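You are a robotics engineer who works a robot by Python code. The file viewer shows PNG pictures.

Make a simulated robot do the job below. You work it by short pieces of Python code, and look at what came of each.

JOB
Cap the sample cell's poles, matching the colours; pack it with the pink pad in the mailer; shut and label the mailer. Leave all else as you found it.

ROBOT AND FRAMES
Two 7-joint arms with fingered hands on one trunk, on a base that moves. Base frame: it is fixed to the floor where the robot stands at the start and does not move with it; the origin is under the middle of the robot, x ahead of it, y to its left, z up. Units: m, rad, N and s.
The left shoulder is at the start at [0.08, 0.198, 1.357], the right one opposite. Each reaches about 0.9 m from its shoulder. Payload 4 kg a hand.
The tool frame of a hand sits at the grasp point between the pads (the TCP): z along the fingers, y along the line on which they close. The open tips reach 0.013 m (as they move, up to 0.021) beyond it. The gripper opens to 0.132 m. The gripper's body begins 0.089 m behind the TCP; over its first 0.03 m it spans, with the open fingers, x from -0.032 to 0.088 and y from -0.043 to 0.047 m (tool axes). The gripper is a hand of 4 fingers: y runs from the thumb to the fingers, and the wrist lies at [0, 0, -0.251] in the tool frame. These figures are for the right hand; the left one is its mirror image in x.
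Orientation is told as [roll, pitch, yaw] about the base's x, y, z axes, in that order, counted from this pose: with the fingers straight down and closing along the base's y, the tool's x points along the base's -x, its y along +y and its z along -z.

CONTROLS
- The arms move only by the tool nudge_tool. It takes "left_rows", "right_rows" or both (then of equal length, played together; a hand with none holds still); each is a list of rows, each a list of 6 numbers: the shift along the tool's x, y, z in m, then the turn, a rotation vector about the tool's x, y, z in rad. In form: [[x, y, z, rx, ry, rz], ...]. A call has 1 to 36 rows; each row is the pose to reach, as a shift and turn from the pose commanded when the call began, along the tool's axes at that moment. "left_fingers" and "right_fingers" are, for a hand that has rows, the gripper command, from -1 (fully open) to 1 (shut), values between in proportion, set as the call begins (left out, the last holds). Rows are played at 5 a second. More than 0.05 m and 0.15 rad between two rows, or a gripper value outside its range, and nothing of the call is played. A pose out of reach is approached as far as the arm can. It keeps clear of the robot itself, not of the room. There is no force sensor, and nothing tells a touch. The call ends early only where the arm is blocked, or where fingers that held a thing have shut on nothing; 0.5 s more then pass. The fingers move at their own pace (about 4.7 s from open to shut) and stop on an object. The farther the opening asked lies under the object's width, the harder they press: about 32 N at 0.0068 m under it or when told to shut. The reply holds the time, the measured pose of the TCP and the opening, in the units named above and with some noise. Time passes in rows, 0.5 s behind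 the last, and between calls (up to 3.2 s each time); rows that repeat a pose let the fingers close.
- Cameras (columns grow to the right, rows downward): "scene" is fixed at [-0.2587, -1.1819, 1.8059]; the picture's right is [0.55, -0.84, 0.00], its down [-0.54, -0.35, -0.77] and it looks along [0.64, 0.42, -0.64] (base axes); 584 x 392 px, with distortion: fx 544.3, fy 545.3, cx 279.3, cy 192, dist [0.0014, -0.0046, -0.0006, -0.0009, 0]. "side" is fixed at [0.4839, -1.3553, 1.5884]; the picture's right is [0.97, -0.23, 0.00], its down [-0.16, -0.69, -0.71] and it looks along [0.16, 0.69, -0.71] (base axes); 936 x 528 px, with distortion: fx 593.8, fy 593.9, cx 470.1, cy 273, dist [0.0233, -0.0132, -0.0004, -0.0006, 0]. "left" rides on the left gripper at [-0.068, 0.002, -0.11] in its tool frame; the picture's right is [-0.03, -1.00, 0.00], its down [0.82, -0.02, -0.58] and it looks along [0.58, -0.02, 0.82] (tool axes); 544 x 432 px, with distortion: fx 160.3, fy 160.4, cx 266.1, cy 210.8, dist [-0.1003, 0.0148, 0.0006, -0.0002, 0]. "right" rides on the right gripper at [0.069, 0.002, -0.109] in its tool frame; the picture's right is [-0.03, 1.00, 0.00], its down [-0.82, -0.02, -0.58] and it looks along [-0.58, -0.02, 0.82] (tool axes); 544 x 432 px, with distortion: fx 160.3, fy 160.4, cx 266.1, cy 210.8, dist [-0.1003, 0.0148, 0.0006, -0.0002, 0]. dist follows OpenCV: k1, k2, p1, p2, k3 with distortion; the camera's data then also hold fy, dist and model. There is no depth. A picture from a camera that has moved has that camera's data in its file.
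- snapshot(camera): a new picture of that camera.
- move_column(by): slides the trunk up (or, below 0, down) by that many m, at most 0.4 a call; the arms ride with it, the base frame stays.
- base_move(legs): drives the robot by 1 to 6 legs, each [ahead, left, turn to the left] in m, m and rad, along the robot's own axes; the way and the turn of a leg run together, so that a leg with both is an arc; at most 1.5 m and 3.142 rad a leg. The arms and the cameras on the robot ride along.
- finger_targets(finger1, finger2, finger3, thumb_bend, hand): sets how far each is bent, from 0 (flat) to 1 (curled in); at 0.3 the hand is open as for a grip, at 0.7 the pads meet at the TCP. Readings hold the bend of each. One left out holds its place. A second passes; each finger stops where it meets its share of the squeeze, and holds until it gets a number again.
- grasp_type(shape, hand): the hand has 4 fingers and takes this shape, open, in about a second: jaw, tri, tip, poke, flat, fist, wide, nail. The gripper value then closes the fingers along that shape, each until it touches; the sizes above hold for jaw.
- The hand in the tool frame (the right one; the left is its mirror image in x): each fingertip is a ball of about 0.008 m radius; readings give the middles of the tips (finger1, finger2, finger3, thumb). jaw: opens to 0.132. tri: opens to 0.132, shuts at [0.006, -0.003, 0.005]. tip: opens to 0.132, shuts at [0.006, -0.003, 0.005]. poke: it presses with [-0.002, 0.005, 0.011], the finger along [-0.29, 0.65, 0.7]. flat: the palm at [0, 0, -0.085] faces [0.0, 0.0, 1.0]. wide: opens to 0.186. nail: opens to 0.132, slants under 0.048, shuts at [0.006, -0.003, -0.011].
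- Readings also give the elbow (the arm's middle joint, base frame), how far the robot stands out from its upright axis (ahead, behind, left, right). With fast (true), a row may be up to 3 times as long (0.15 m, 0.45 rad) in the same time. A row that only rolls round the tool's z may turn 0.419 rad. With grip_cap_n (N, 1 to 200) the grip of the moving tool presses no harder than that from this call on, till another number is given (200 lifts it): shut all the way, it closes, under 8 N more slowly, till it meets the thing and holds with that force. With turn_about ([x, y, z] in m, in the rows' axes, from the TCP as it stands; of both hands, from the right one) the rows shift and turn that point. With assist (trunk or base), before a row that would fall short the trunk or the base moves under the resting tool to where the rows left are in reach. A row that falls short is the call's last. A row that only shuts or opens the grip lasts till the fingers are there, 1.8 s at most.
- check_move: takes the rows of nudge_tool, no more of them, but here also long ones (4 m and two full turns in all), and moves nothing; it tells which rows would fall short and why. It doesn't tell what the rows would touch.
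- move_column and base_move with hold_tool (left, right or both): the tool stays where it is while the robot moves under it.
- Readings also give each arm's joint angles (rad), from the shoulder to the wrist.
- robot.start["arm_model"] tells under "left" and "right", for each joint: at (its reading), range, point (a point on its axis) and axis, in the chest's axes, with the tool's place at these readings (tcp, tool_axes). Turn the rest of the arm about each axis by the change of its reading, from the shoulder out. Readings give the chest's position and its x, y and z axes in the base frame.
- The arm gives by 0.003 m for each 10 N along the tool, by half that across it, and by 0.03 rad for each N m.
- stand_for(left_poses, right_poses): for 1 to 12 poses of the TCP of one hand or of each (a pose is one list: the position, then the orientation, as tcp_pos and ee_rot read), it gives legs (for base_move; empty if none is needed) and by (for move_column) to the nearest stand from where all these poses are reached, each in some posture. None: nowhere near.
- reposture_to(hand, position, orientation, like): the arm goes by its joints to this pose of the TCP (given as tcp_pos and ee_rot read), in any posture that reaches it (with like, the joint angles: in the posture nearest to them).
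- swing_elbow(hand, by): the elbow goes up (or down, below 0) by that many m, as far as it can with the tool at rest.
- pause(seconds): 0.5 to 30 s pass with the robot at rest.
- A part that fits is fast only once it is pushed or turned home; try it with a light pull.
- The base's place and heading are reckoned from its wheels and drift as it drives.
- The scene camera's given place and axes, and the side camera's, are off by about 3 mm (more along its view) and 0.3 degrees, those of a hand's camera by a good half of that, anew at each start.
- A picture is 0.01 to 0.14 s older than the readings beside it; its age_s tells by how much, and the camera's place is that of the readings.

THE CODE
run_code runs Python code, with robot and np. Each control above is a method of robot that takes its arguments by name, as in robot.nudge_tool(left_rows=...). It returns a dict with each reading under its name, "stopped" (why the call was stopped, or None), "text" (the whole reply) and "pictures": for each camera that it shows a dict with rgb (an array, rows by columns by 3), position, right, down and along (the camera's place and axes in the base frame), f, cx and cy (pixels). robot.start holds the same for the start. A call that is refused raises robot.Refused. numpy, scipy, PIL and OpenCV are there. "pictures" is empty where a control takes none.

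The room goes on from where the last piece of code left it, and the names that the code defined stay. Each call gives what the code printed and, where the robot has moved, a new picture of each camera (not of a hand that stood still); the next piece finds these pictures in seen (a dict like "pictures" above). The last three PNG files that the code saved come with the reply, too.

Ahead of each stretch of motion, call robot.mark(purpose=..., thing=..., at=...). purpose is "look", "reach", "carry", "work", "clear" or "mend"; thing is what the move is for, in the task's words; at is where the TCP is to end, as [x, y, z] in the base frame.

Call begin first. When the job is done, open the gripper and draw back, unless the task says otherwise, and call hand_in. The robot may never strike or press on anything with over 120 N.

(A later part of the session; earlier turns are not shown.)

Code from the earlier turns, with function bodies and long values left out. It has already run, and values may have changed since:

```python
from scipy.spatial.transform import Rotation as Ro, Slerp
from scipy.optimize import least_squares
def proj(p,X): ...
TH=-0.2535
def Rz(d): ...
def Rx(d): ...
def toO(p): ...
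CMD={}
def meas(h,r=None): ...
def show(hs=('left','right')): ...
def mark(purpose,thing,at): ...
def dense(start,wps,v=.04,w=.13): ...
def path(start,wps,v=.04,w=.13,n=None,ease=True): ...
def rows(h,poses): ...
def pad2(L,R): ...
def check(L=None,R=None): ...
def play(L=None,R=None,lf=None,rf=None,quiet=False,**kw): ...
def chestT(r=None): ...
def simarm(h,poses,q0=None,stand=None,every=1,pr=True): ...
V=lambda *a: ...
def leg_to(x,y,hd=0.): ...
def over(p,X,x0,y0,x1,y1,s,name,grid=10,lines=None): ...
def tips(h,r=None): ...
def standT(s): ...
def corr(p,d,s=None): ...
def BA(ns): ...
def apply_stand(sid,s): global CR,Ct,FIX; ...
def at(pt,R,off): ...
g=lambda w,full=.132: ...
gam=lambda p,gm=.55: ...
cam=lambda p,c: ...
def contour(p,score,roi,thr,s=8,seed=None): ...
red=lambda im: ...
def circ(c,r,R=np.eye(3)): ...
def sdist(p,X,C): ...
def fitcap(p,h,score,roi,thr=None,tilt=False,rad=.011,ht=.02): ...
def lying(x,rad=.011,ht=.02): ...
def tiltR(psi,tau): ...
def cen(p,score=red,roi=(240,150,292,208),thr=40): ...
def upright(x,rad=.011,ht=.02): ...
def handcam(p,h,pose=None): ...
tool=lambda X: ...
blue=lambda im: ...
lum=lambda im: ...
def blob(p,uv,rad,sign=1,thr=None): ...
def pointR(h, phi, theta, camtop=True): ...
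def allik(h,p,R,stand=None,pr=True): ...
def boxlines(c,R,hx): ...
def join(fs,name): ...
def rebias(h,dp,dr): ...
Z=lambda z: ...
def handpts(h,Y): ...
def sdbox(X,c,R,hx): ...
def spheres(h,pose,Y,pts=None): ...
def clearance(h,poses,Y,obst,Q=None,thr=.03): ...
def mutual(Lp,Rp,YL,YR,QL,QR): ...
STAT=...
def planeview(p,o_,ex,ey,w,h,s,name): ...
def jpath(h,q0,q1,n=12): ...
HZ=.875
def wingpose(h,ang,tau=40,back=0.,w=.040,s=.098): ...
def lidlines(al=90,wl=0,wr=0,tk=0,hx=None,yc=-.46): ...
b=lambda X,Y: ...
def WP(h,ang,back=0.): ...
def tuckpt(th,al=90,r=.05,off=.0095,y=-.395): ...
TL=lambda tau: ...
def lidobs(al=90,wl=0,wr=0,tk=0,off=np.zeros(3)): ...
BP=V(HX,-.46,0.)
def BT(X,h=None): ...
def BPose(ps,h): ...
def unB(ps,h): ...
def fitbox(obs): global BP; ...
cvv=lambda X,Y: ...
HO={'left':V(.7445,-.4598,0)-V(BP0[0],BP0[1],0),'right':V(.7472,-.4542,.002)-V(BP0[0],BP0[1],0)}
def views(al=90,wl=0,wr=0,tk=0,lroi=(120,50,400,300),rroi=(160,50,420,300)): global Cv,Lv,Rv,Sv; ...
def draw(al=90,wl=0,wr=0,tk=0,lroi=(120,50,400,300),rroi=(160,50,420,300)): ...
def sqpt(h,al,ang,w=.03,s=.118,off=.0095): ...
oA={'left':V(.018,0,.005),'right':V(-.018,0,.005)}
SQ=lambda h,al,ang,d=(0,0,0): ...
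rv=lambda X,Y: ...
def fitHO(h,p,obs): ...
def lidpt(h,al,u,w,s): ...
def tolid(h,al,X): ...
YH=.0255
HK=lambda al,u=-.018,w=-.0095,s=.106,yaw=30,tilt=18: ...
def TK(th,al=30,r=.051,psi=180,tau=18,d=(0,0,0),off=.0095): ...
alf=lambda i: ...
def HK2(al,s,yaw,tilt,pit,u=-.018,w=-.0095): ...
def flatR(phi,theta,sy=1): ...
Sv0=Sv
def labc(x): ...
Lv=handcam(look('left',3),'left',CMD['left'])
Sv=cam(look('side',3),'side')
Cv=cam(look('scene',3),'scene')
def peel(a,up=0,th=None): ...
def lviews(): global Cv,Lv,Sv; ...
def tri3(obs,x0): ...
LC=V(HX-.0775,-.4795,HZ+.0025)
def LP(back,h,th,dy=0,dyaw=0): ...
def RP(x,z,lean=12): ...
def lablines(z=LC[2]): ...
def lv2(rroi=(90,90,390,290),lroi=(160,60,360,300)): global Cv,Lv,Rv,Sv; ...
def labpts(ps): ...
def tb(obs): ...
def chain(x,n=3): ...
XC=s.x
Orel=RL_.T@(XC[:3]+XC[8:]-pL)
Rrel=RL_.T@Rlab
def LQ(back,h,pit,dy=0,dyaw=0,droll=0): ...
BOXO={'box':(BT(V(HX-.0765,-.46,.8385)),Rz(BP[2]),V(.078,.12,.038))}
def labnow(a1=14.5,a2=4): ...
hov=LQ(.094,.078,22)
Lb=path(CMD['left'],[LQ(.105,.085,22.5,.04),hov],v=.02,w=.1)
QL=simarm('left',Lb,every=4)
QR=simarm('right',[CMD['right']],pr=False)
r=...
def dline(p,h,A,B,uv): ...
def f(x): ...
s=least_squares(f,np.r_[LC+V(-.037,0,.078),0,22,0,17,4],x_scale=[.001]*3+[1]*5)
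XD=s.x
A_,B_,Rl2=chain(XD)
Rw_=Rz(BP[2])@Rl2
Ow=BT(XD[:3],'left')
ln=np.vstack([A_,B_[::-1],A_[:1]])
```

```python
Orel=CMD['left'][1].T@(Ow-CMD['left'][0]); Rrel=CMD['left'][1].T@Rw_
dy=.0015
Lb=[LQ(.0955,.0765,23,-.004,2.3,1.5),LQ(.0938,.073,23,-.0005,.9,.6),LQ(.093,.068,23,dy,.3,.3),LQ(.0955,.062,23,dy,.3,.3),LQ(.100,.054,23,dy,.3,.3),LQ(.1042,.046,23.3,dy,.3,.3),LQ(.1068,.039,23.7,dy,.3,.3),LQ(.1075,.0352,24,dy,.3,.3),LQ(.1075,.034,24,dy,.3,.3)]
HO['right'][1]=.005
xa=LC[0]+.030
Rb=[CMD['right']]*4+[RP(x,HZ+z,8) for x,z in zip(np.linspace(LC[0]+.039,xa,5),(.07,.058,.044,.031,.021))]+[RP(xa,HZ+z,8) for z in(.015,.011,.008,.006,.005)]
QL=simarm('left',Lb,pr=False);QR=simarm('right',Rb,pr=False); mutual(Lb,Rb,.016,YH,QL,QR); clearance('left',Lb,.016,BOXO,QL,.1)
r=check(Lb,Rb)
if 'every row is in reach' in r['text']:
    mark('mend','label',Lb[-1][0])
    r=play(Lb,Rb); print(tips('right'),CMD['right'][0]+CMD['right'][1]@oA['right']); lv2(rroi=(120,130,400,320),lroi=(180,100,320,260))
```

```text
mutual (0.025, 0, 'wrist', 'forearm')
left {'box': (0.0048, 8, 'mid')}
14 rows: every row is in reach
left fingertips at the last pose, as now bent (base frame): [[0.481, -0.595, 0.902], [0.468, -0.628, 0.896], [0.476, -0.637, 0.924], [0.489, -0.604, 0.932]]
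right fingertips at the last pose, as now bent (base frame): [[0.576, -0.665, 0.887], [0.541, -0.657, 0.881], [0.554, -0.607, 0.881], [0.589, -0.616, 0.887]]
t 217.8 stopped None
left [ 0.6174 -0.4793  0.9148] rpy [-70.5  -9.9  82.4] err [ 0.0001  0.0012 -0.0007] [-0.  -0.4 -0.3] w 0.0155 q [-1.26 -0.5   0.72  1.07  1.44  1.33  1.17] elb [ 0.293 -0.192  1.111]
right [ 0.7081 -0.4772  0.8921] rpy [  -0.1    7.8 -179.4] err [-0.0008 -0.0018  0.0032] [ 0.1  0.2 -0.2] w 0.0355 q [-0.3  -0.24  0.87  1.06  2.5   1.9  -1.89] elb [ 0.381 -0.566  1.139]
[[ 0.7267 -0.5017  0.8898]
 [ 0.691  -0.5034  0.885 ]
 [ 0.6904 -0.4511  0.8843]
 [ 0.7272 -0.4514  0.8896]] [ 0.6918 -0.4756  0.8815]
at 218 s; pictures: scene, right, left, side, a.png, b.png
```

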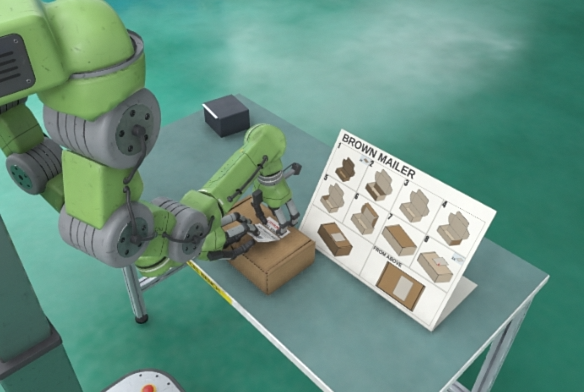

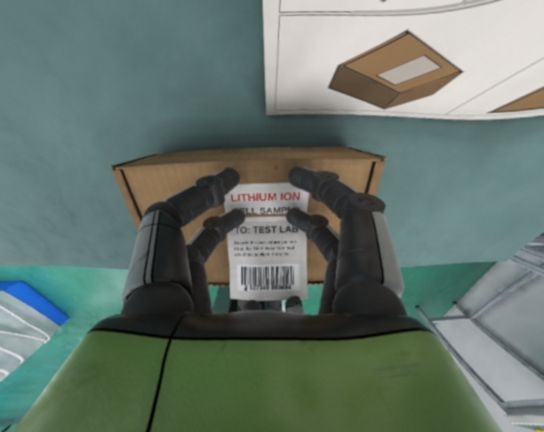

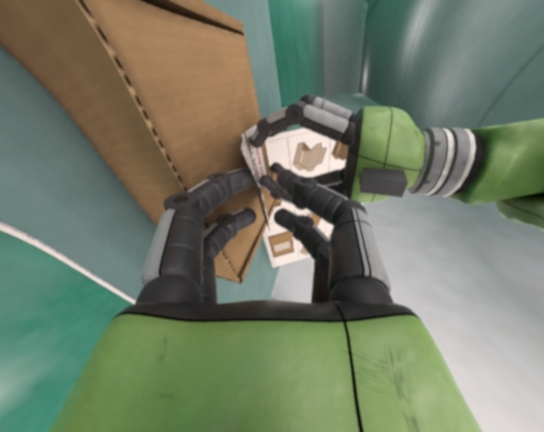

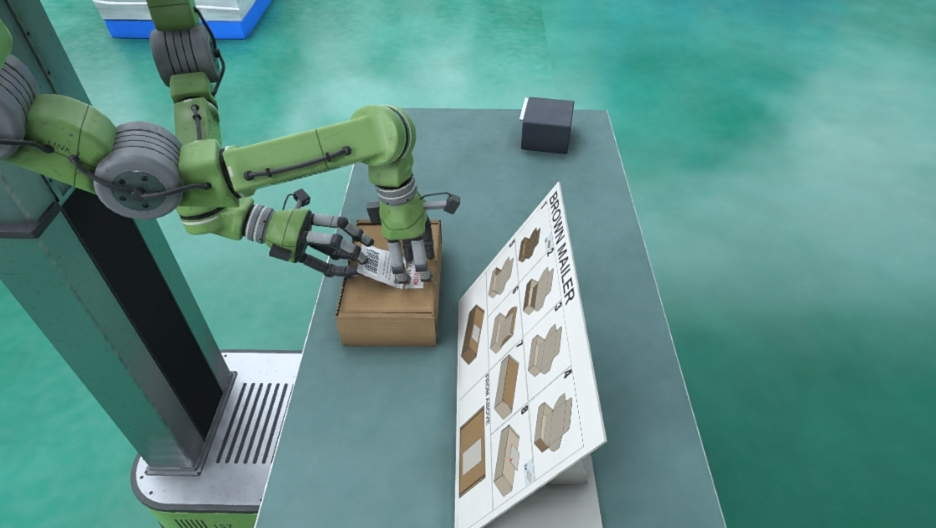

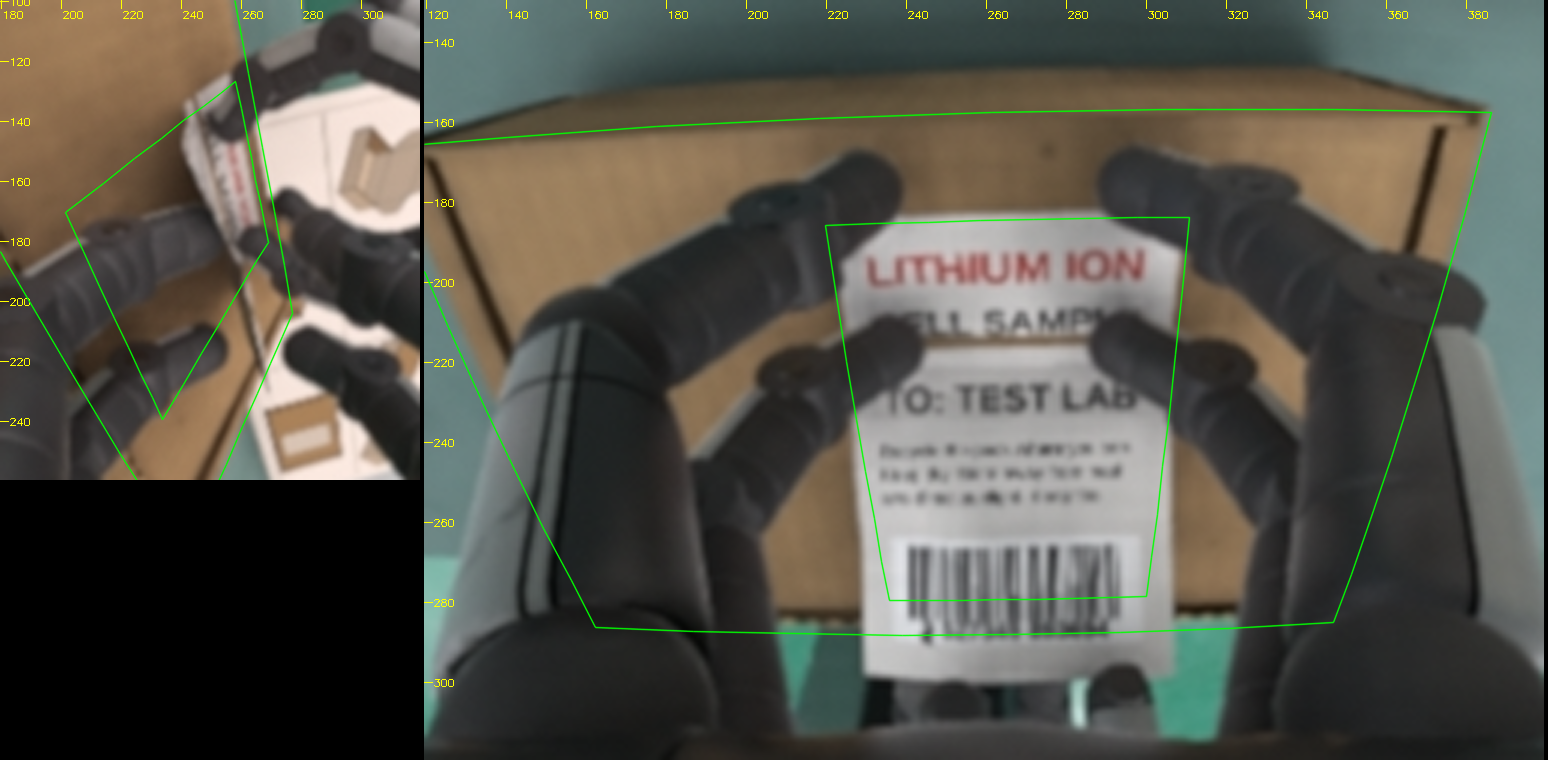

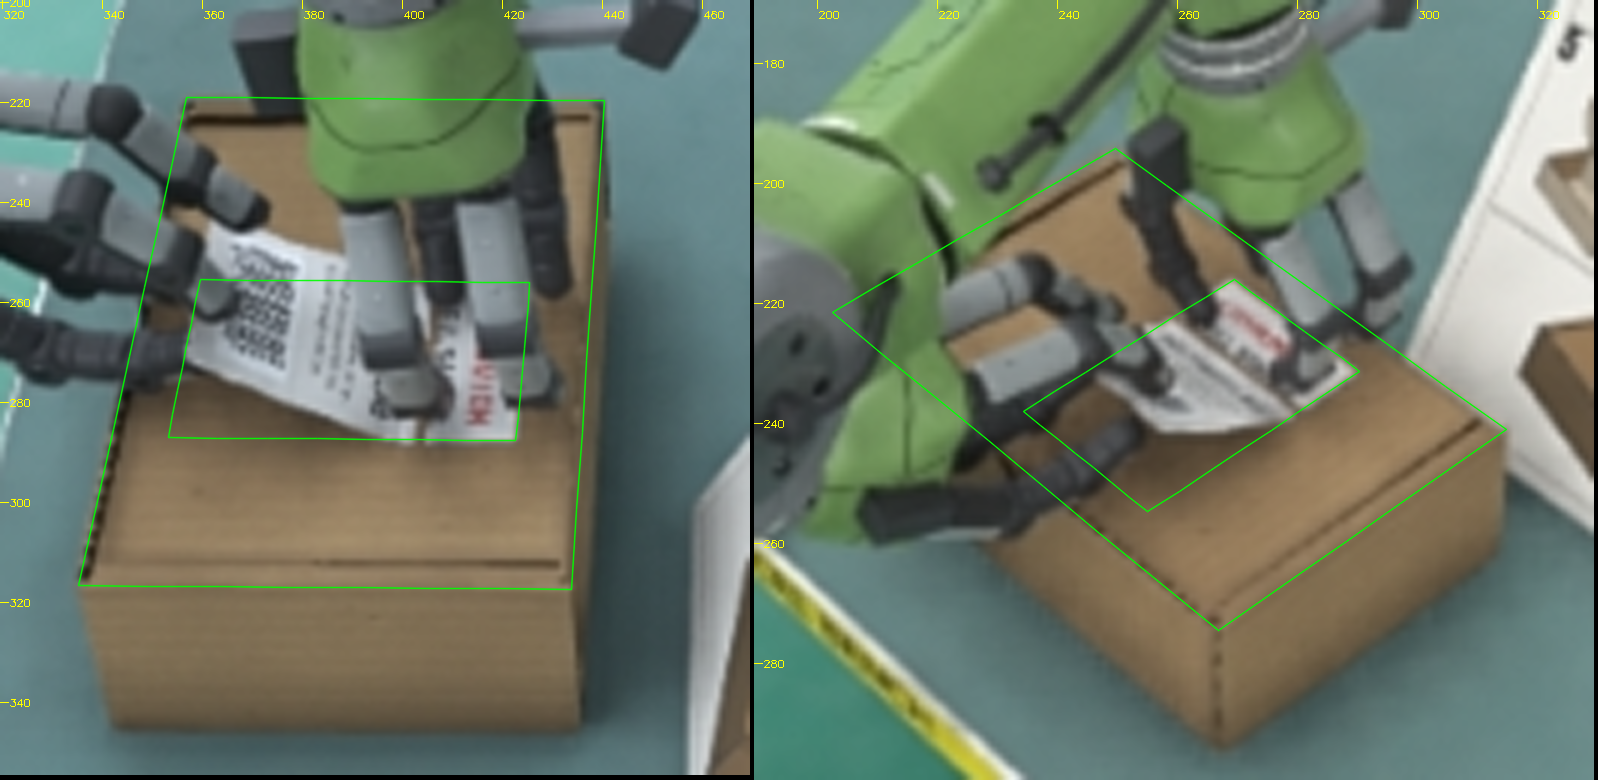

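```python
oF=V(-.018,.0125,.0053); pL0,RL0=CMD['left']; F0=pL0+RL0@oF; Rl0=RL0@Rrel; exb=Rz(BP[2])@V(1,0,0)
def PE(b,ro,ya,dz=0,dy=0): return at(F0-exb*b+V(0,dy,dz),Ro.from_matrix(Rl0@Rz(ya)@Rx(ro)@Rl0.T@RL0).as_matrix(),oF)
Lb=[PE(.0005,-1,-1),PE(.0018,-2.7,-2.7),PE(.0035,-4.6,-4.6),PE(.0052,-6.3,-6.3),PE(.0065,-7.5,-7.5),PE(.007,-8,-8)]
QL=simarm('left',Lb,every=5); clearance('left',Lb,.016,BOXO,QL,.1)
Rv1,Lv1,Sv1=Rv,Lv,Sv
mark('mend','label',Lb[-1][0])
r=play(Lb,None); lv2(rroi=(120,130,400,320),lroi=(180,100,320,260)); show(['right'])
Lg=dict(Lv); Lg['rgb']=(255*(Lv['rgb']/255.)**.65).astype(np.uint8); over(Lg,None,205,115,305,255,6,'t1.png',10); over(Sv,None,325,225,440,305,9,'t2.png',10); join(['t1.png','t2.png'],'b.png')
```

```text
0 e0.000 [-1.26 -0.5   0.73  1.08  1.46  1.32  1.18] elb [ 0.29 -0.19  1.11] wr [ 0.38 -0.46  1.  ]
5 e0.000 [-1.24 -0.59  0.7   1.19  1.47  1.16  1.38] elb [ 0.28 -0.16  1.11] wr [ 0.38 -0.43  1.  ]
left {'box': (0.0055, 0, 'mid')}
t 219.5 stopped None
left [ 0.6079 -0.4767  0.9178] rpy [-71.7   0.9  78.5] err [-0.0013  0.0014 -0.0012] [-0.3 -0.2 -0.2] w 0.0156 q [-1.24 -0.59  0.69  1.2   1.46  1.15  1.4 ] elb [ 0.28  -0.162  1.116]
t 219.5 stopped None
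right [ 0.7081 -0.4773  0.8923] rpy [   0.1    7.7 -179.4] err [-0.0008 -0.0019  0.0034] [-0.1  0.3 -0.2] w 0.0352 q [-0.3  -0.24  0.87  1.06  2.49  1.9  -1.89] elb [ 0.378 -0.567  1.14 ]
at 219 s; pictures: scene, left, side, a.png, b.png
```

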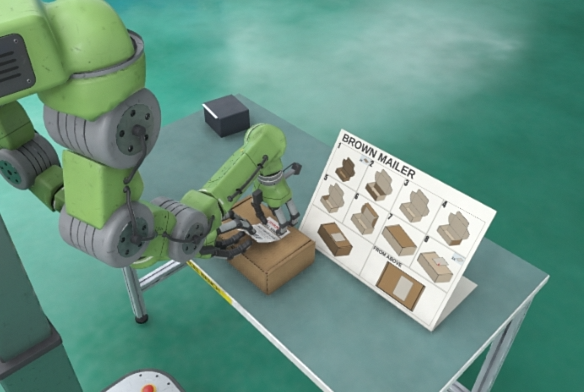

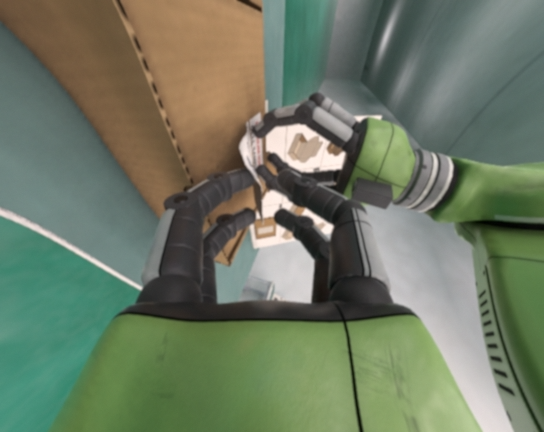

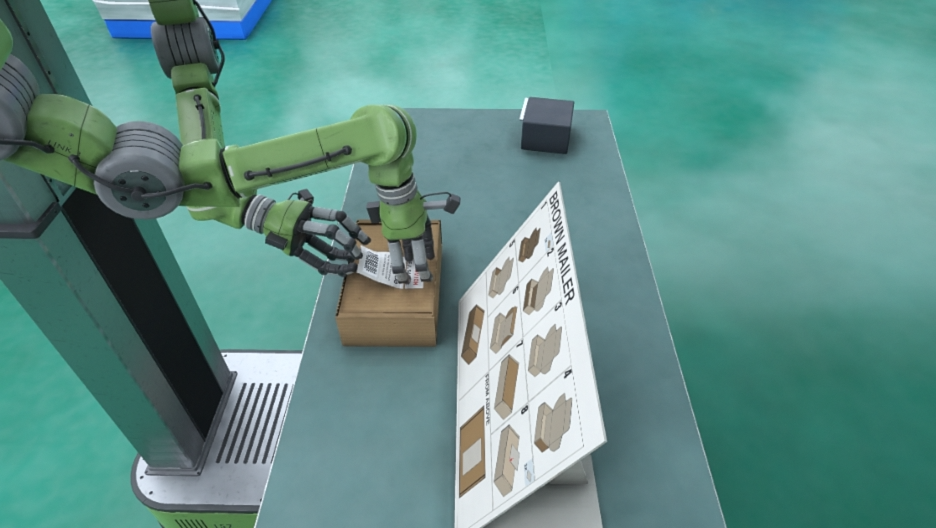

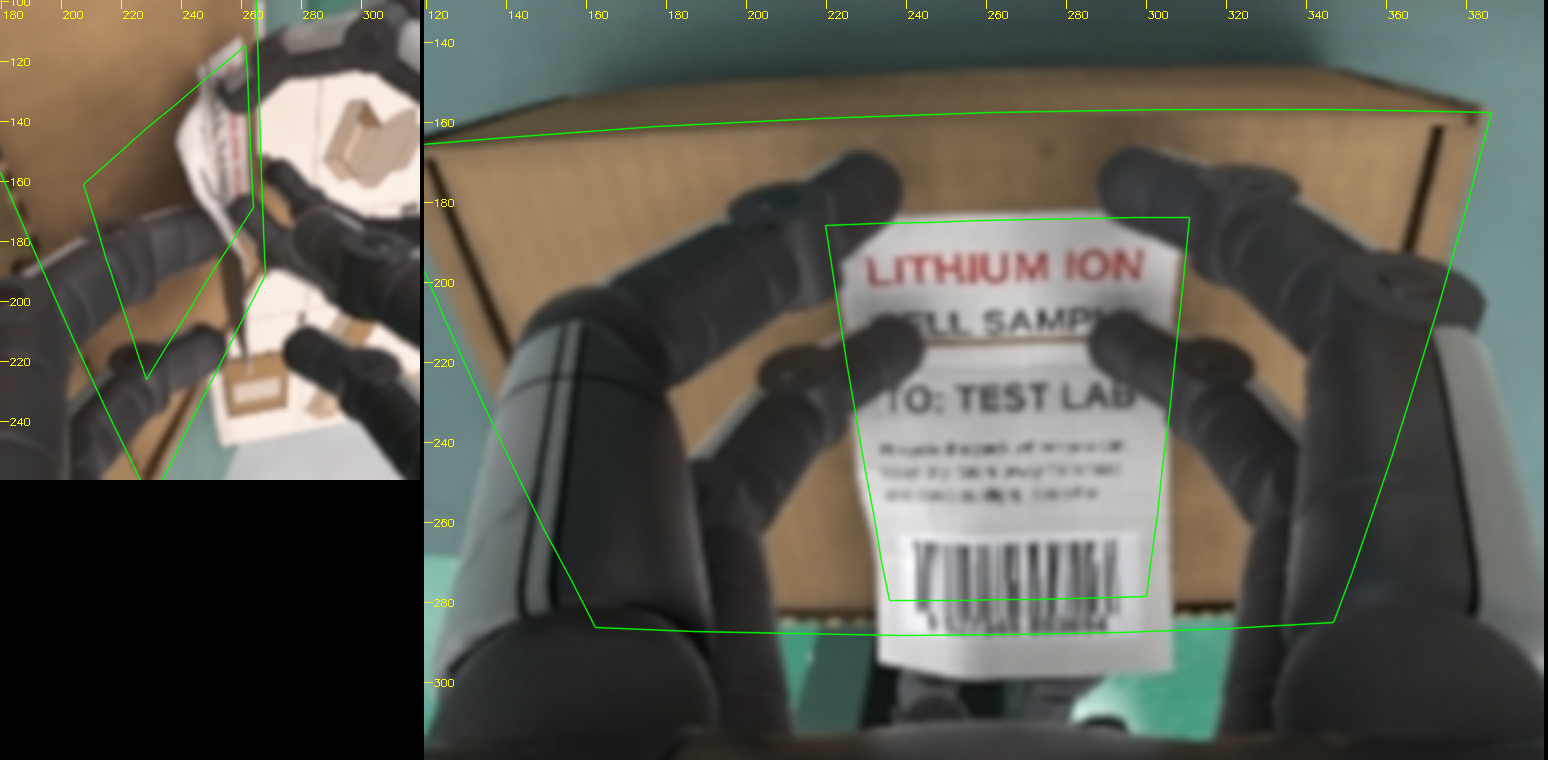

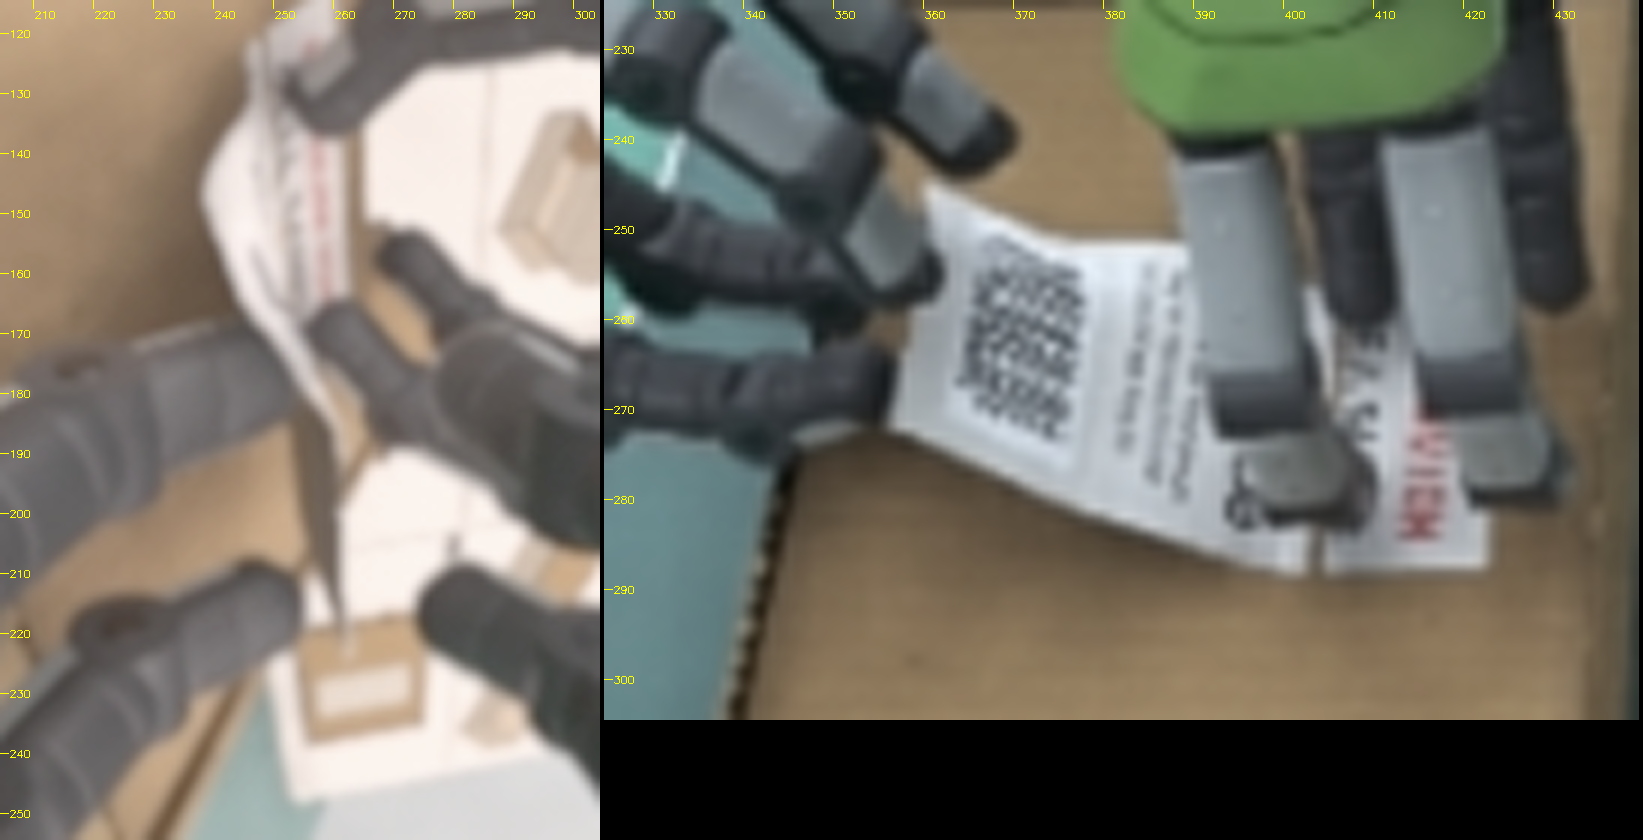

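```python
Lb=[PE(b,-8,-8) for b in(.008,.0105,.0135,.017,.020,.0215)]
mark('mend','label',Lb[-1][0])
r=play(Lb,None); lv2(rroi=(120,130,400,320),lroi=(180,100,320,260))
Lg=dict(Lv); Lg['rgb']=(255*(Lv['rgb']/255.)**.65).astype(np.uint8); over(Lg,None,185,100,305,255,6,'t1.png',10); over(Sv,None,325,225,440,305,9,'t2.png',10); join(['t1.png','t2.png'],'b.png')
```

```text
t 221.3 stopped None
left [ 0.5932 -0.4775  0.9178] rpy [-71.6   1.   78.6] err [-0.0014  0.0007 -0.0012] [-0.4 -0.1 -0.1] w 0.0155 q [-1.3  -0.61  0.7   1.2   1.44  1.22  1.39] elb [ 0.28  -0.155  1.117]
at 221 s; pictures: scene, left, side, a.png, b.png
```

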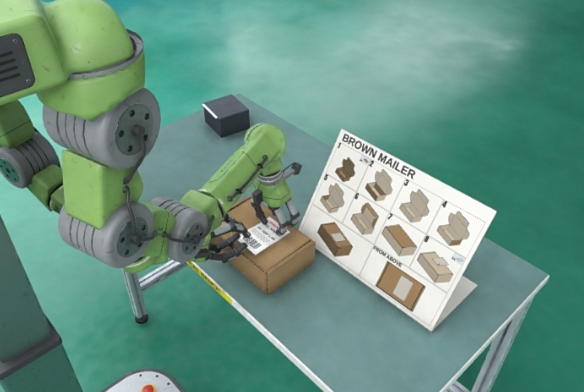

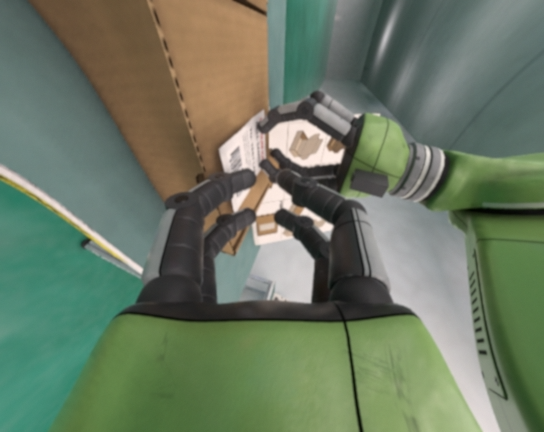

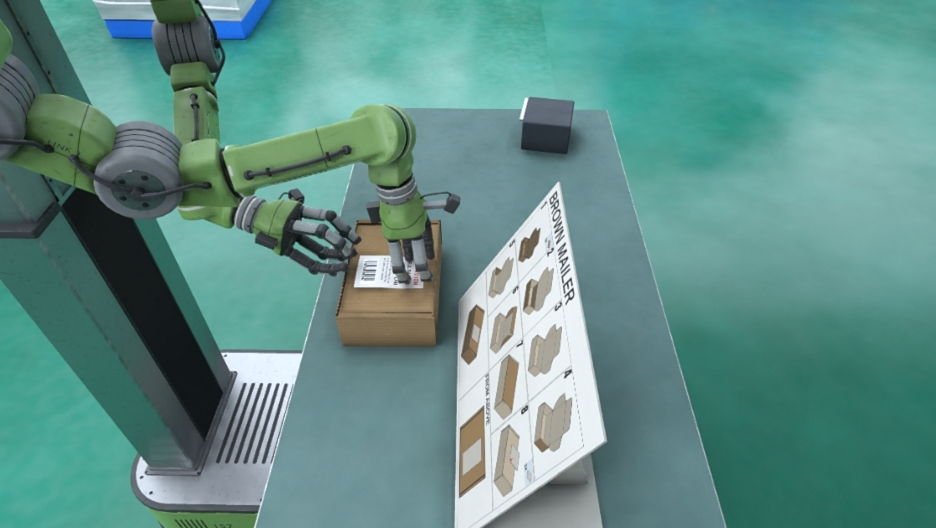

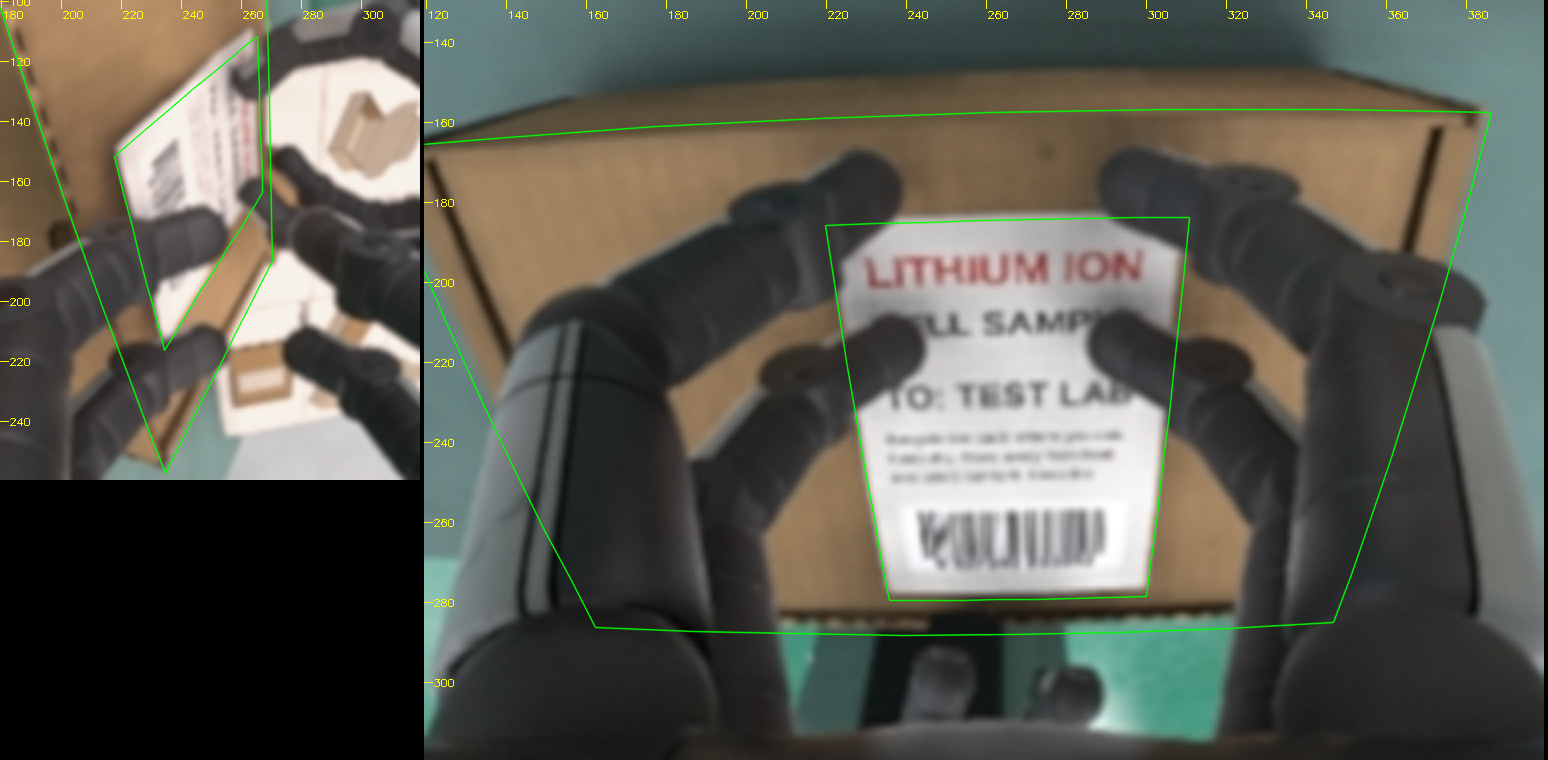

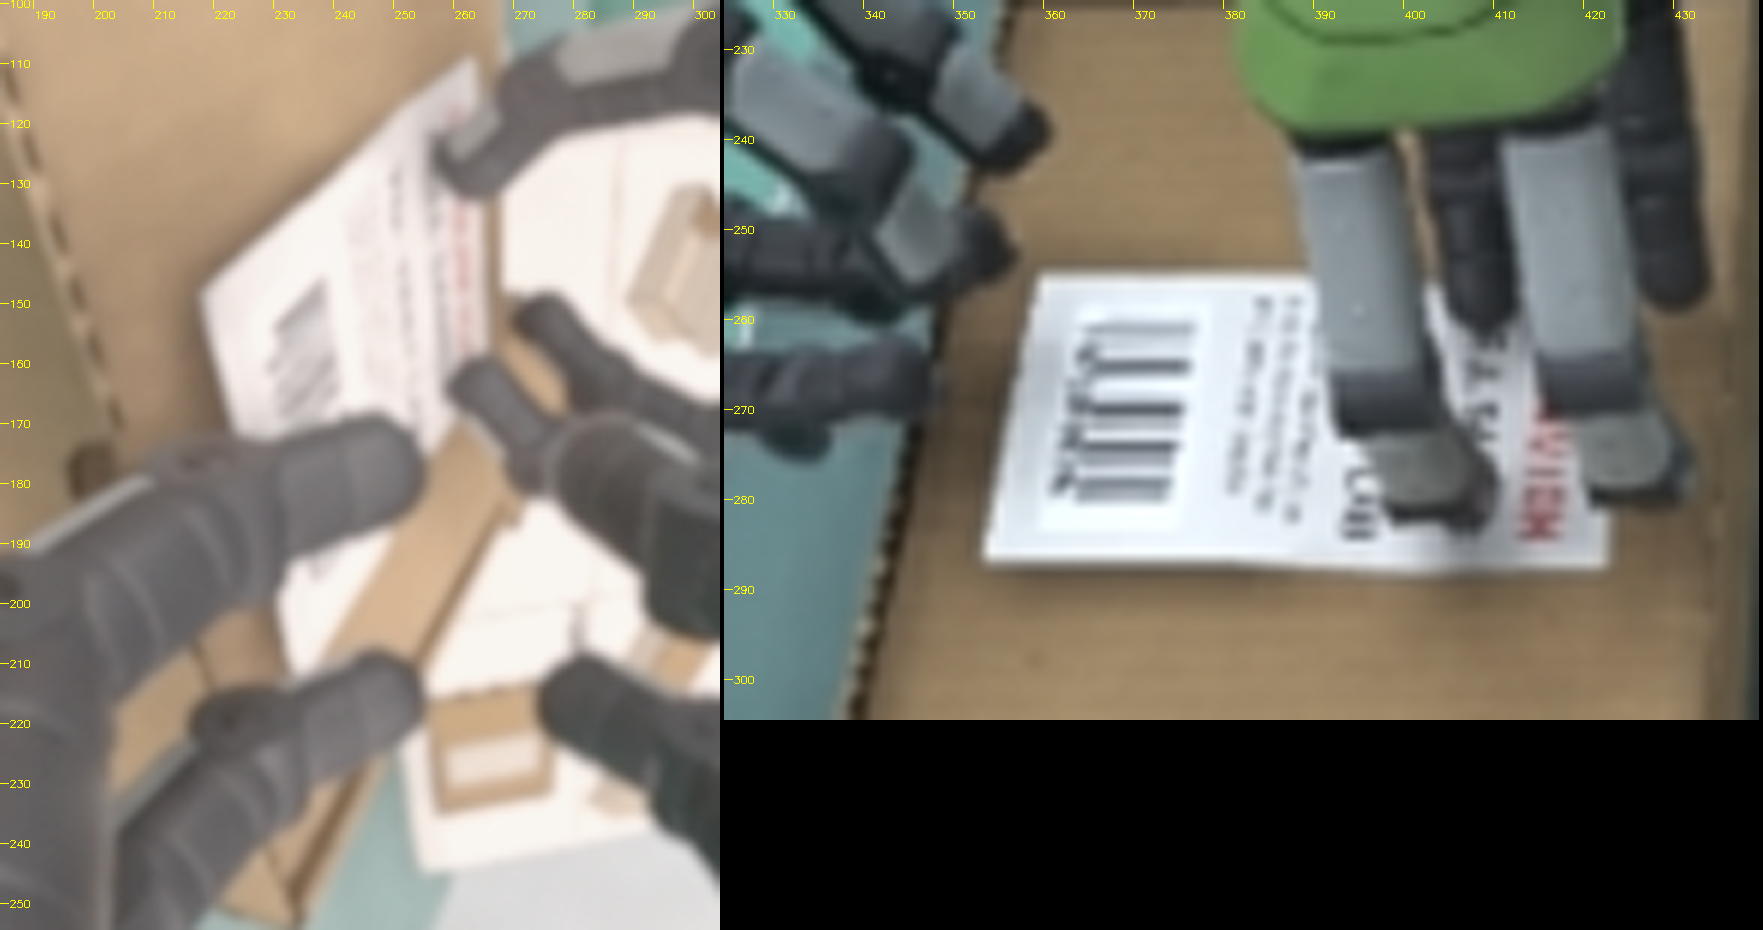

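```python
Lrest=(V(.645,-.265,1.02),flatR(26,16,-1))
Lb=path(CMD['left'],[(CMD['left'][0]+V(-.004,.02,.028),CMD['left'][1]),(V(.605,-.36,.995),flatR(8,17,-1)),Lrest],v=.03,w=.1)
xA,xB=LC[0]+.013,LC[0]-.049
Rb=[RP(xa,HZ+.009,8),RP(xa,HZ+.014,7.5),RP(xa-.005,HZ+.018,5.5),RP(xa-.012,HZ+.019,3),RP(xA,HZ+.018,1.3)]
QL=simarm('left',Lb,every=3);QR=simarm('right',Rb,pr=False); Ys=np.minimum(.016+.004*(np.arange(len(Lb))+2.5),.068)
mutual(Lb,Rb,.04,YH,QL,QR); clearance('left',Lb,list(Ys),{**BOXO,**STAT},QL,.15); clearance('left',Lb[-1:],.068,{**BOXO,**STAT},QL[-1:],.2)
R2=[RP(xB,HZ+.005,1.3)]; Q3=simarm('right',R2); mutual(Lb[-1:],R2,.068,YH,QL[-1:],Q3)
r=check(Lb,Rb)
if 'every row is in reach' in r['text']:
    mark('clear','label',Lrest[0])
    r=play(Lb,Rb,lf=g(.12,.186),rf=g(.040,.186)); print(tips('right')); lv2(rroi=(120,130,400,320),lroi=(130,130,330,330))
```

```text
0 e0.000 [-1.3  -0.65  0.73  1.24  1.47  1.24  1.34] elb [ 0.28 -0.15  1.12] wr [ 0.36 -0.42  1.01]
3 e0.000 [-1.29 -0.79  0.82  1.4   1.43  1.46  1.2 ] elb [ 0.27 -0.12  1.13] wr [ 0.36 -0.4   1.05]
6 e0.000 [-1.17 -0.87  0.87  1.47  1.36  1.64  1.12] elb [ 0.26 -0.11  1.14] wr [ 0.38 -0.39  1.08]
9 e0.000 [-0.95 -0.86  0.9   1.48  1.35  1.64  1.08] elb [ 0.24 -0.13  1.14] wr [ 0.42 -0.37  1.09]
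10 e0.000 [-0.92 -0.86  0.9   1.48  1.36  1.64  1.07] elb [ 0.24 -0.13  1.14] wr [ 0.43 -0.37  1.09]
mutual (0.029, 2, 'tip', 'bracket')
left {'box': (0.0161, 0, 'tip'), 'table': (0.0875, 0, 'prox')}
left {'box': (0.0861, 0, 'tip'), 'table': (0.1443, 0, 'tip')}
0 e0.000 [-0.33 -0.45  0.97  1.17  2.44  2.05 -1.94] elb [ 0.34 -0.58  1.14] wr [ 0.62 -0.48  1.14]
mutual (0.062, 0, 'wrist', 'forearm')
11 rows: every row is in reach
left fingertips at the last pose, as now bent (base frame): [[0.552, -0.395, 1.004], [0.559, -0.431, 1.003], [0.568, -0.429, 1.033], [0.561, -0.393, 1.034]]
right fingertips at the last pose, as now bent (base frame): [[0.56, -0.661, 0.895], [0.525, -0.652, 0.894], [0.537, -0.604, 0.894], [0.573, -0.612, 0.895]]
t 224.0 stopped None
left [ 0.6443 -0.2647  1.0191] rpy [-73.8   0.  115.9] err [-0.0007  0.0003 -0.0009] [-0.1  0.2 -0.1] w 0.1201 q [-0.92 -0.86  0.88  1.5   1.36  1.63  1.08] elb [ 0.24  -0.127  1.143]
right [ 0.6926 -0.4785  0.9002] rpy [   0.3    1.5 -179.3] err [-0.0001 -0.0029  0.0003] [-0.3 -0.2 -0.1] w 0.0397 q [-0.29 -0.22  0.93  1.    2.44  2.06 -1.99] elb [ 0.39  -0.563  1.15 ]
[[ 0.7111 -0.5067  0.895 ]
 [ 0.6753 -0.5062  0.8947]
 [ 0.6744 -0.451   0.8942]
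 [ 0.7115 -0.4503  0.8953]]
at 224 s; pictures: scene, right, left, side, a.png, b.png
```

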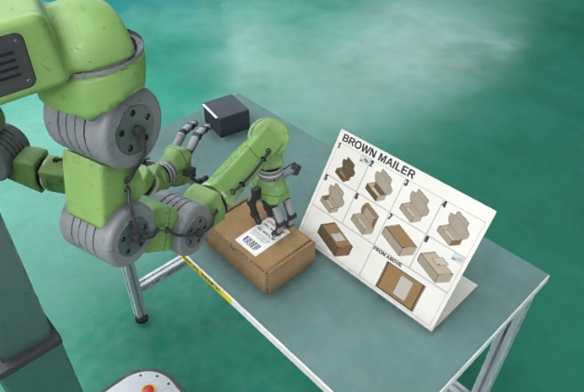

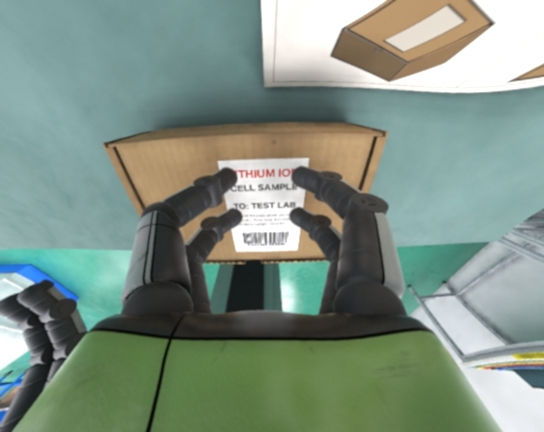

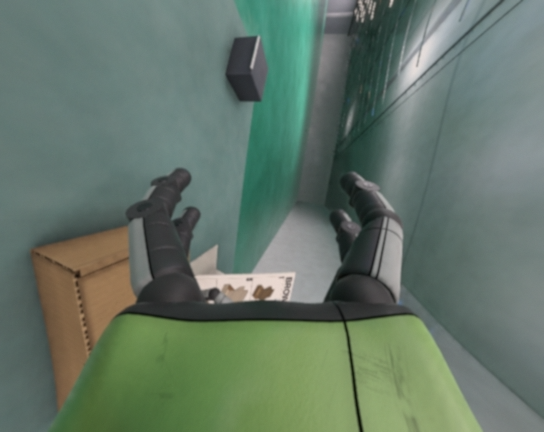

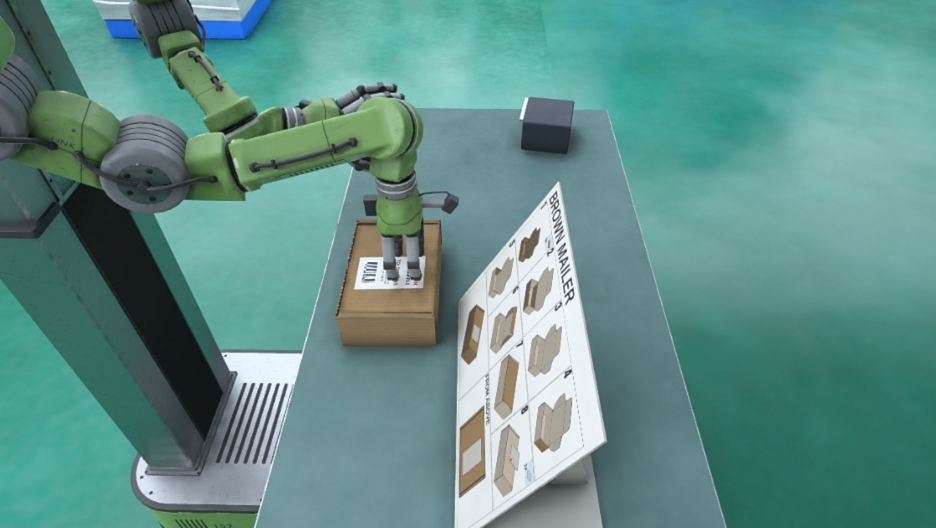

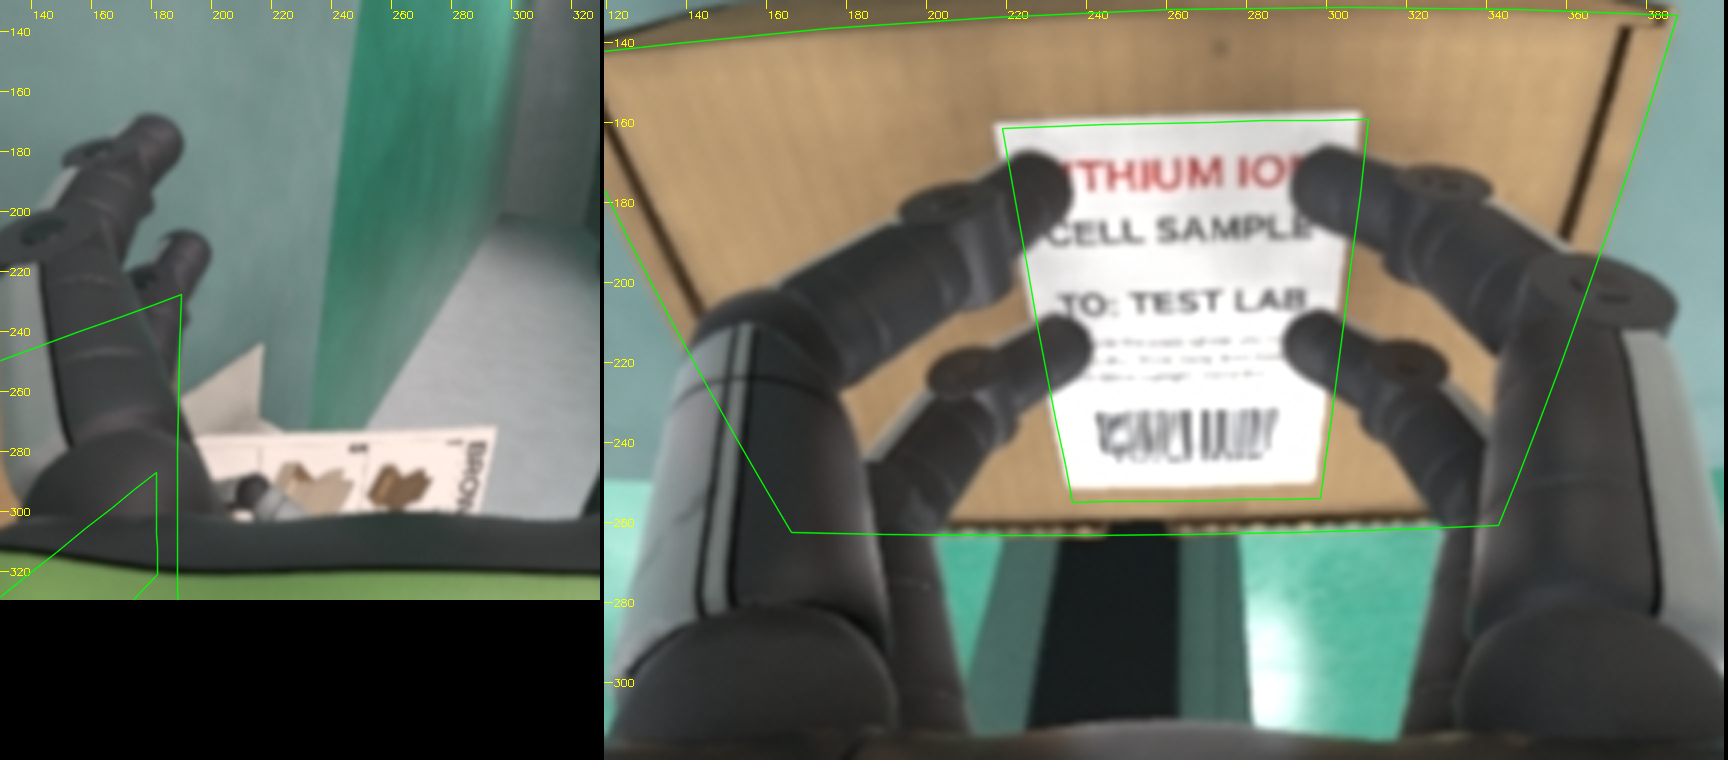

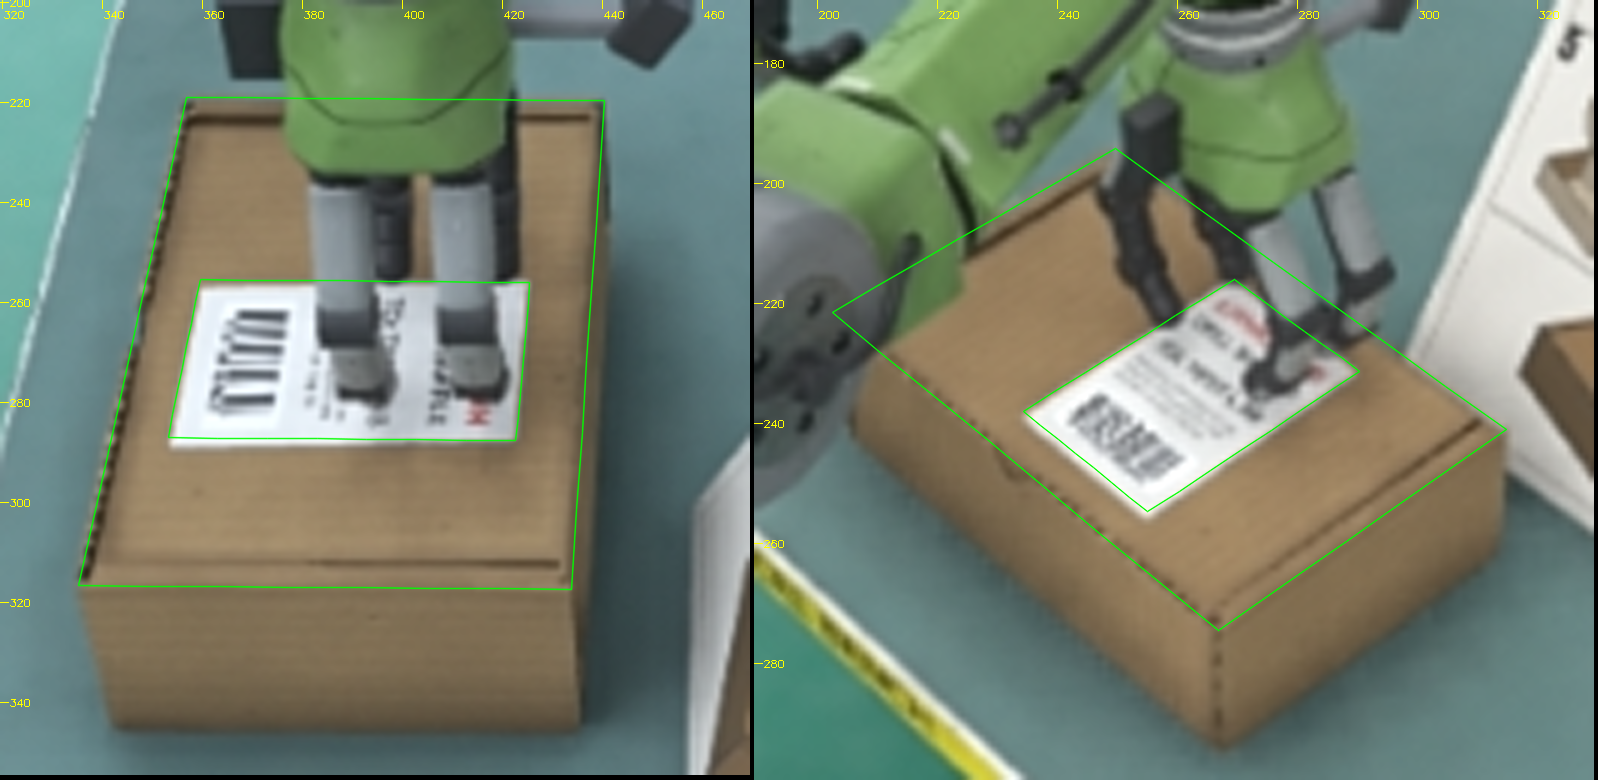

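```python
def dab(x,z): return [RP(x,HZ+z+d,1.4) for d in(.008,.0035,.001,0,0)]
def hop(x0,z0,x1,z1): return [RP(x0,HZ+z0+.005,1.4),RP(x0,HZ+z0+.011,1.4)]+[RP(x0+(x1-x0)*t,HZ+z0+(z1-z0)*t+d,1.4) for t,d in((.15,.016),(.45,.019),(.78,.018),(.96,.014))]
zA,zB=.0038,.0024
mark('work','label',RP(xA,HZ+zA,1.4)[0]); r=play(None,dab(xA,zA)); print(tips('right')[:,2])
mark('work','label',RP(xB,HZ+zB,1.4)[0]); r=play(None,hop(xA,zA,xB,zB)+dab(xB,zB)); print(tips('right')[:,2])
lv2(rroi=(120,70,410,270),lroi=(20,200,200,400))
```

```text
t 225.1 stopped None
right [ 0.6923 -0.4769  0.89  ] rpy [   0.2    1.6 -179.4] err [-0.0004 -0.0013  0.0043] [-0.2 -0.2 -0.2] w 0.0403 q [-0.29 -0.21  0.89  0.99  2.46  2.02 -1.96] elb [ 0.391 -0.566  1.146]
[0.8848 0.8844 0.884  0.8852]
t 227.5 stopped None
right [ 0.6302 -0.4782  0.8876] rpy [   0.1    1.6 -179.3] err [-0.0005 -0.0018  0.0033] [-0.1 -0.2 -0.1] w 0.0403 q [-0.34 -0.45  0.96  1.18  2.44  2.05 -1.93] elb [ 0.332 -0.58   1.14 ]
[0.8823 0.8819 0.8817 0.8828]
at 228 s; pictures: scene, right, side, a.png, b.png
```

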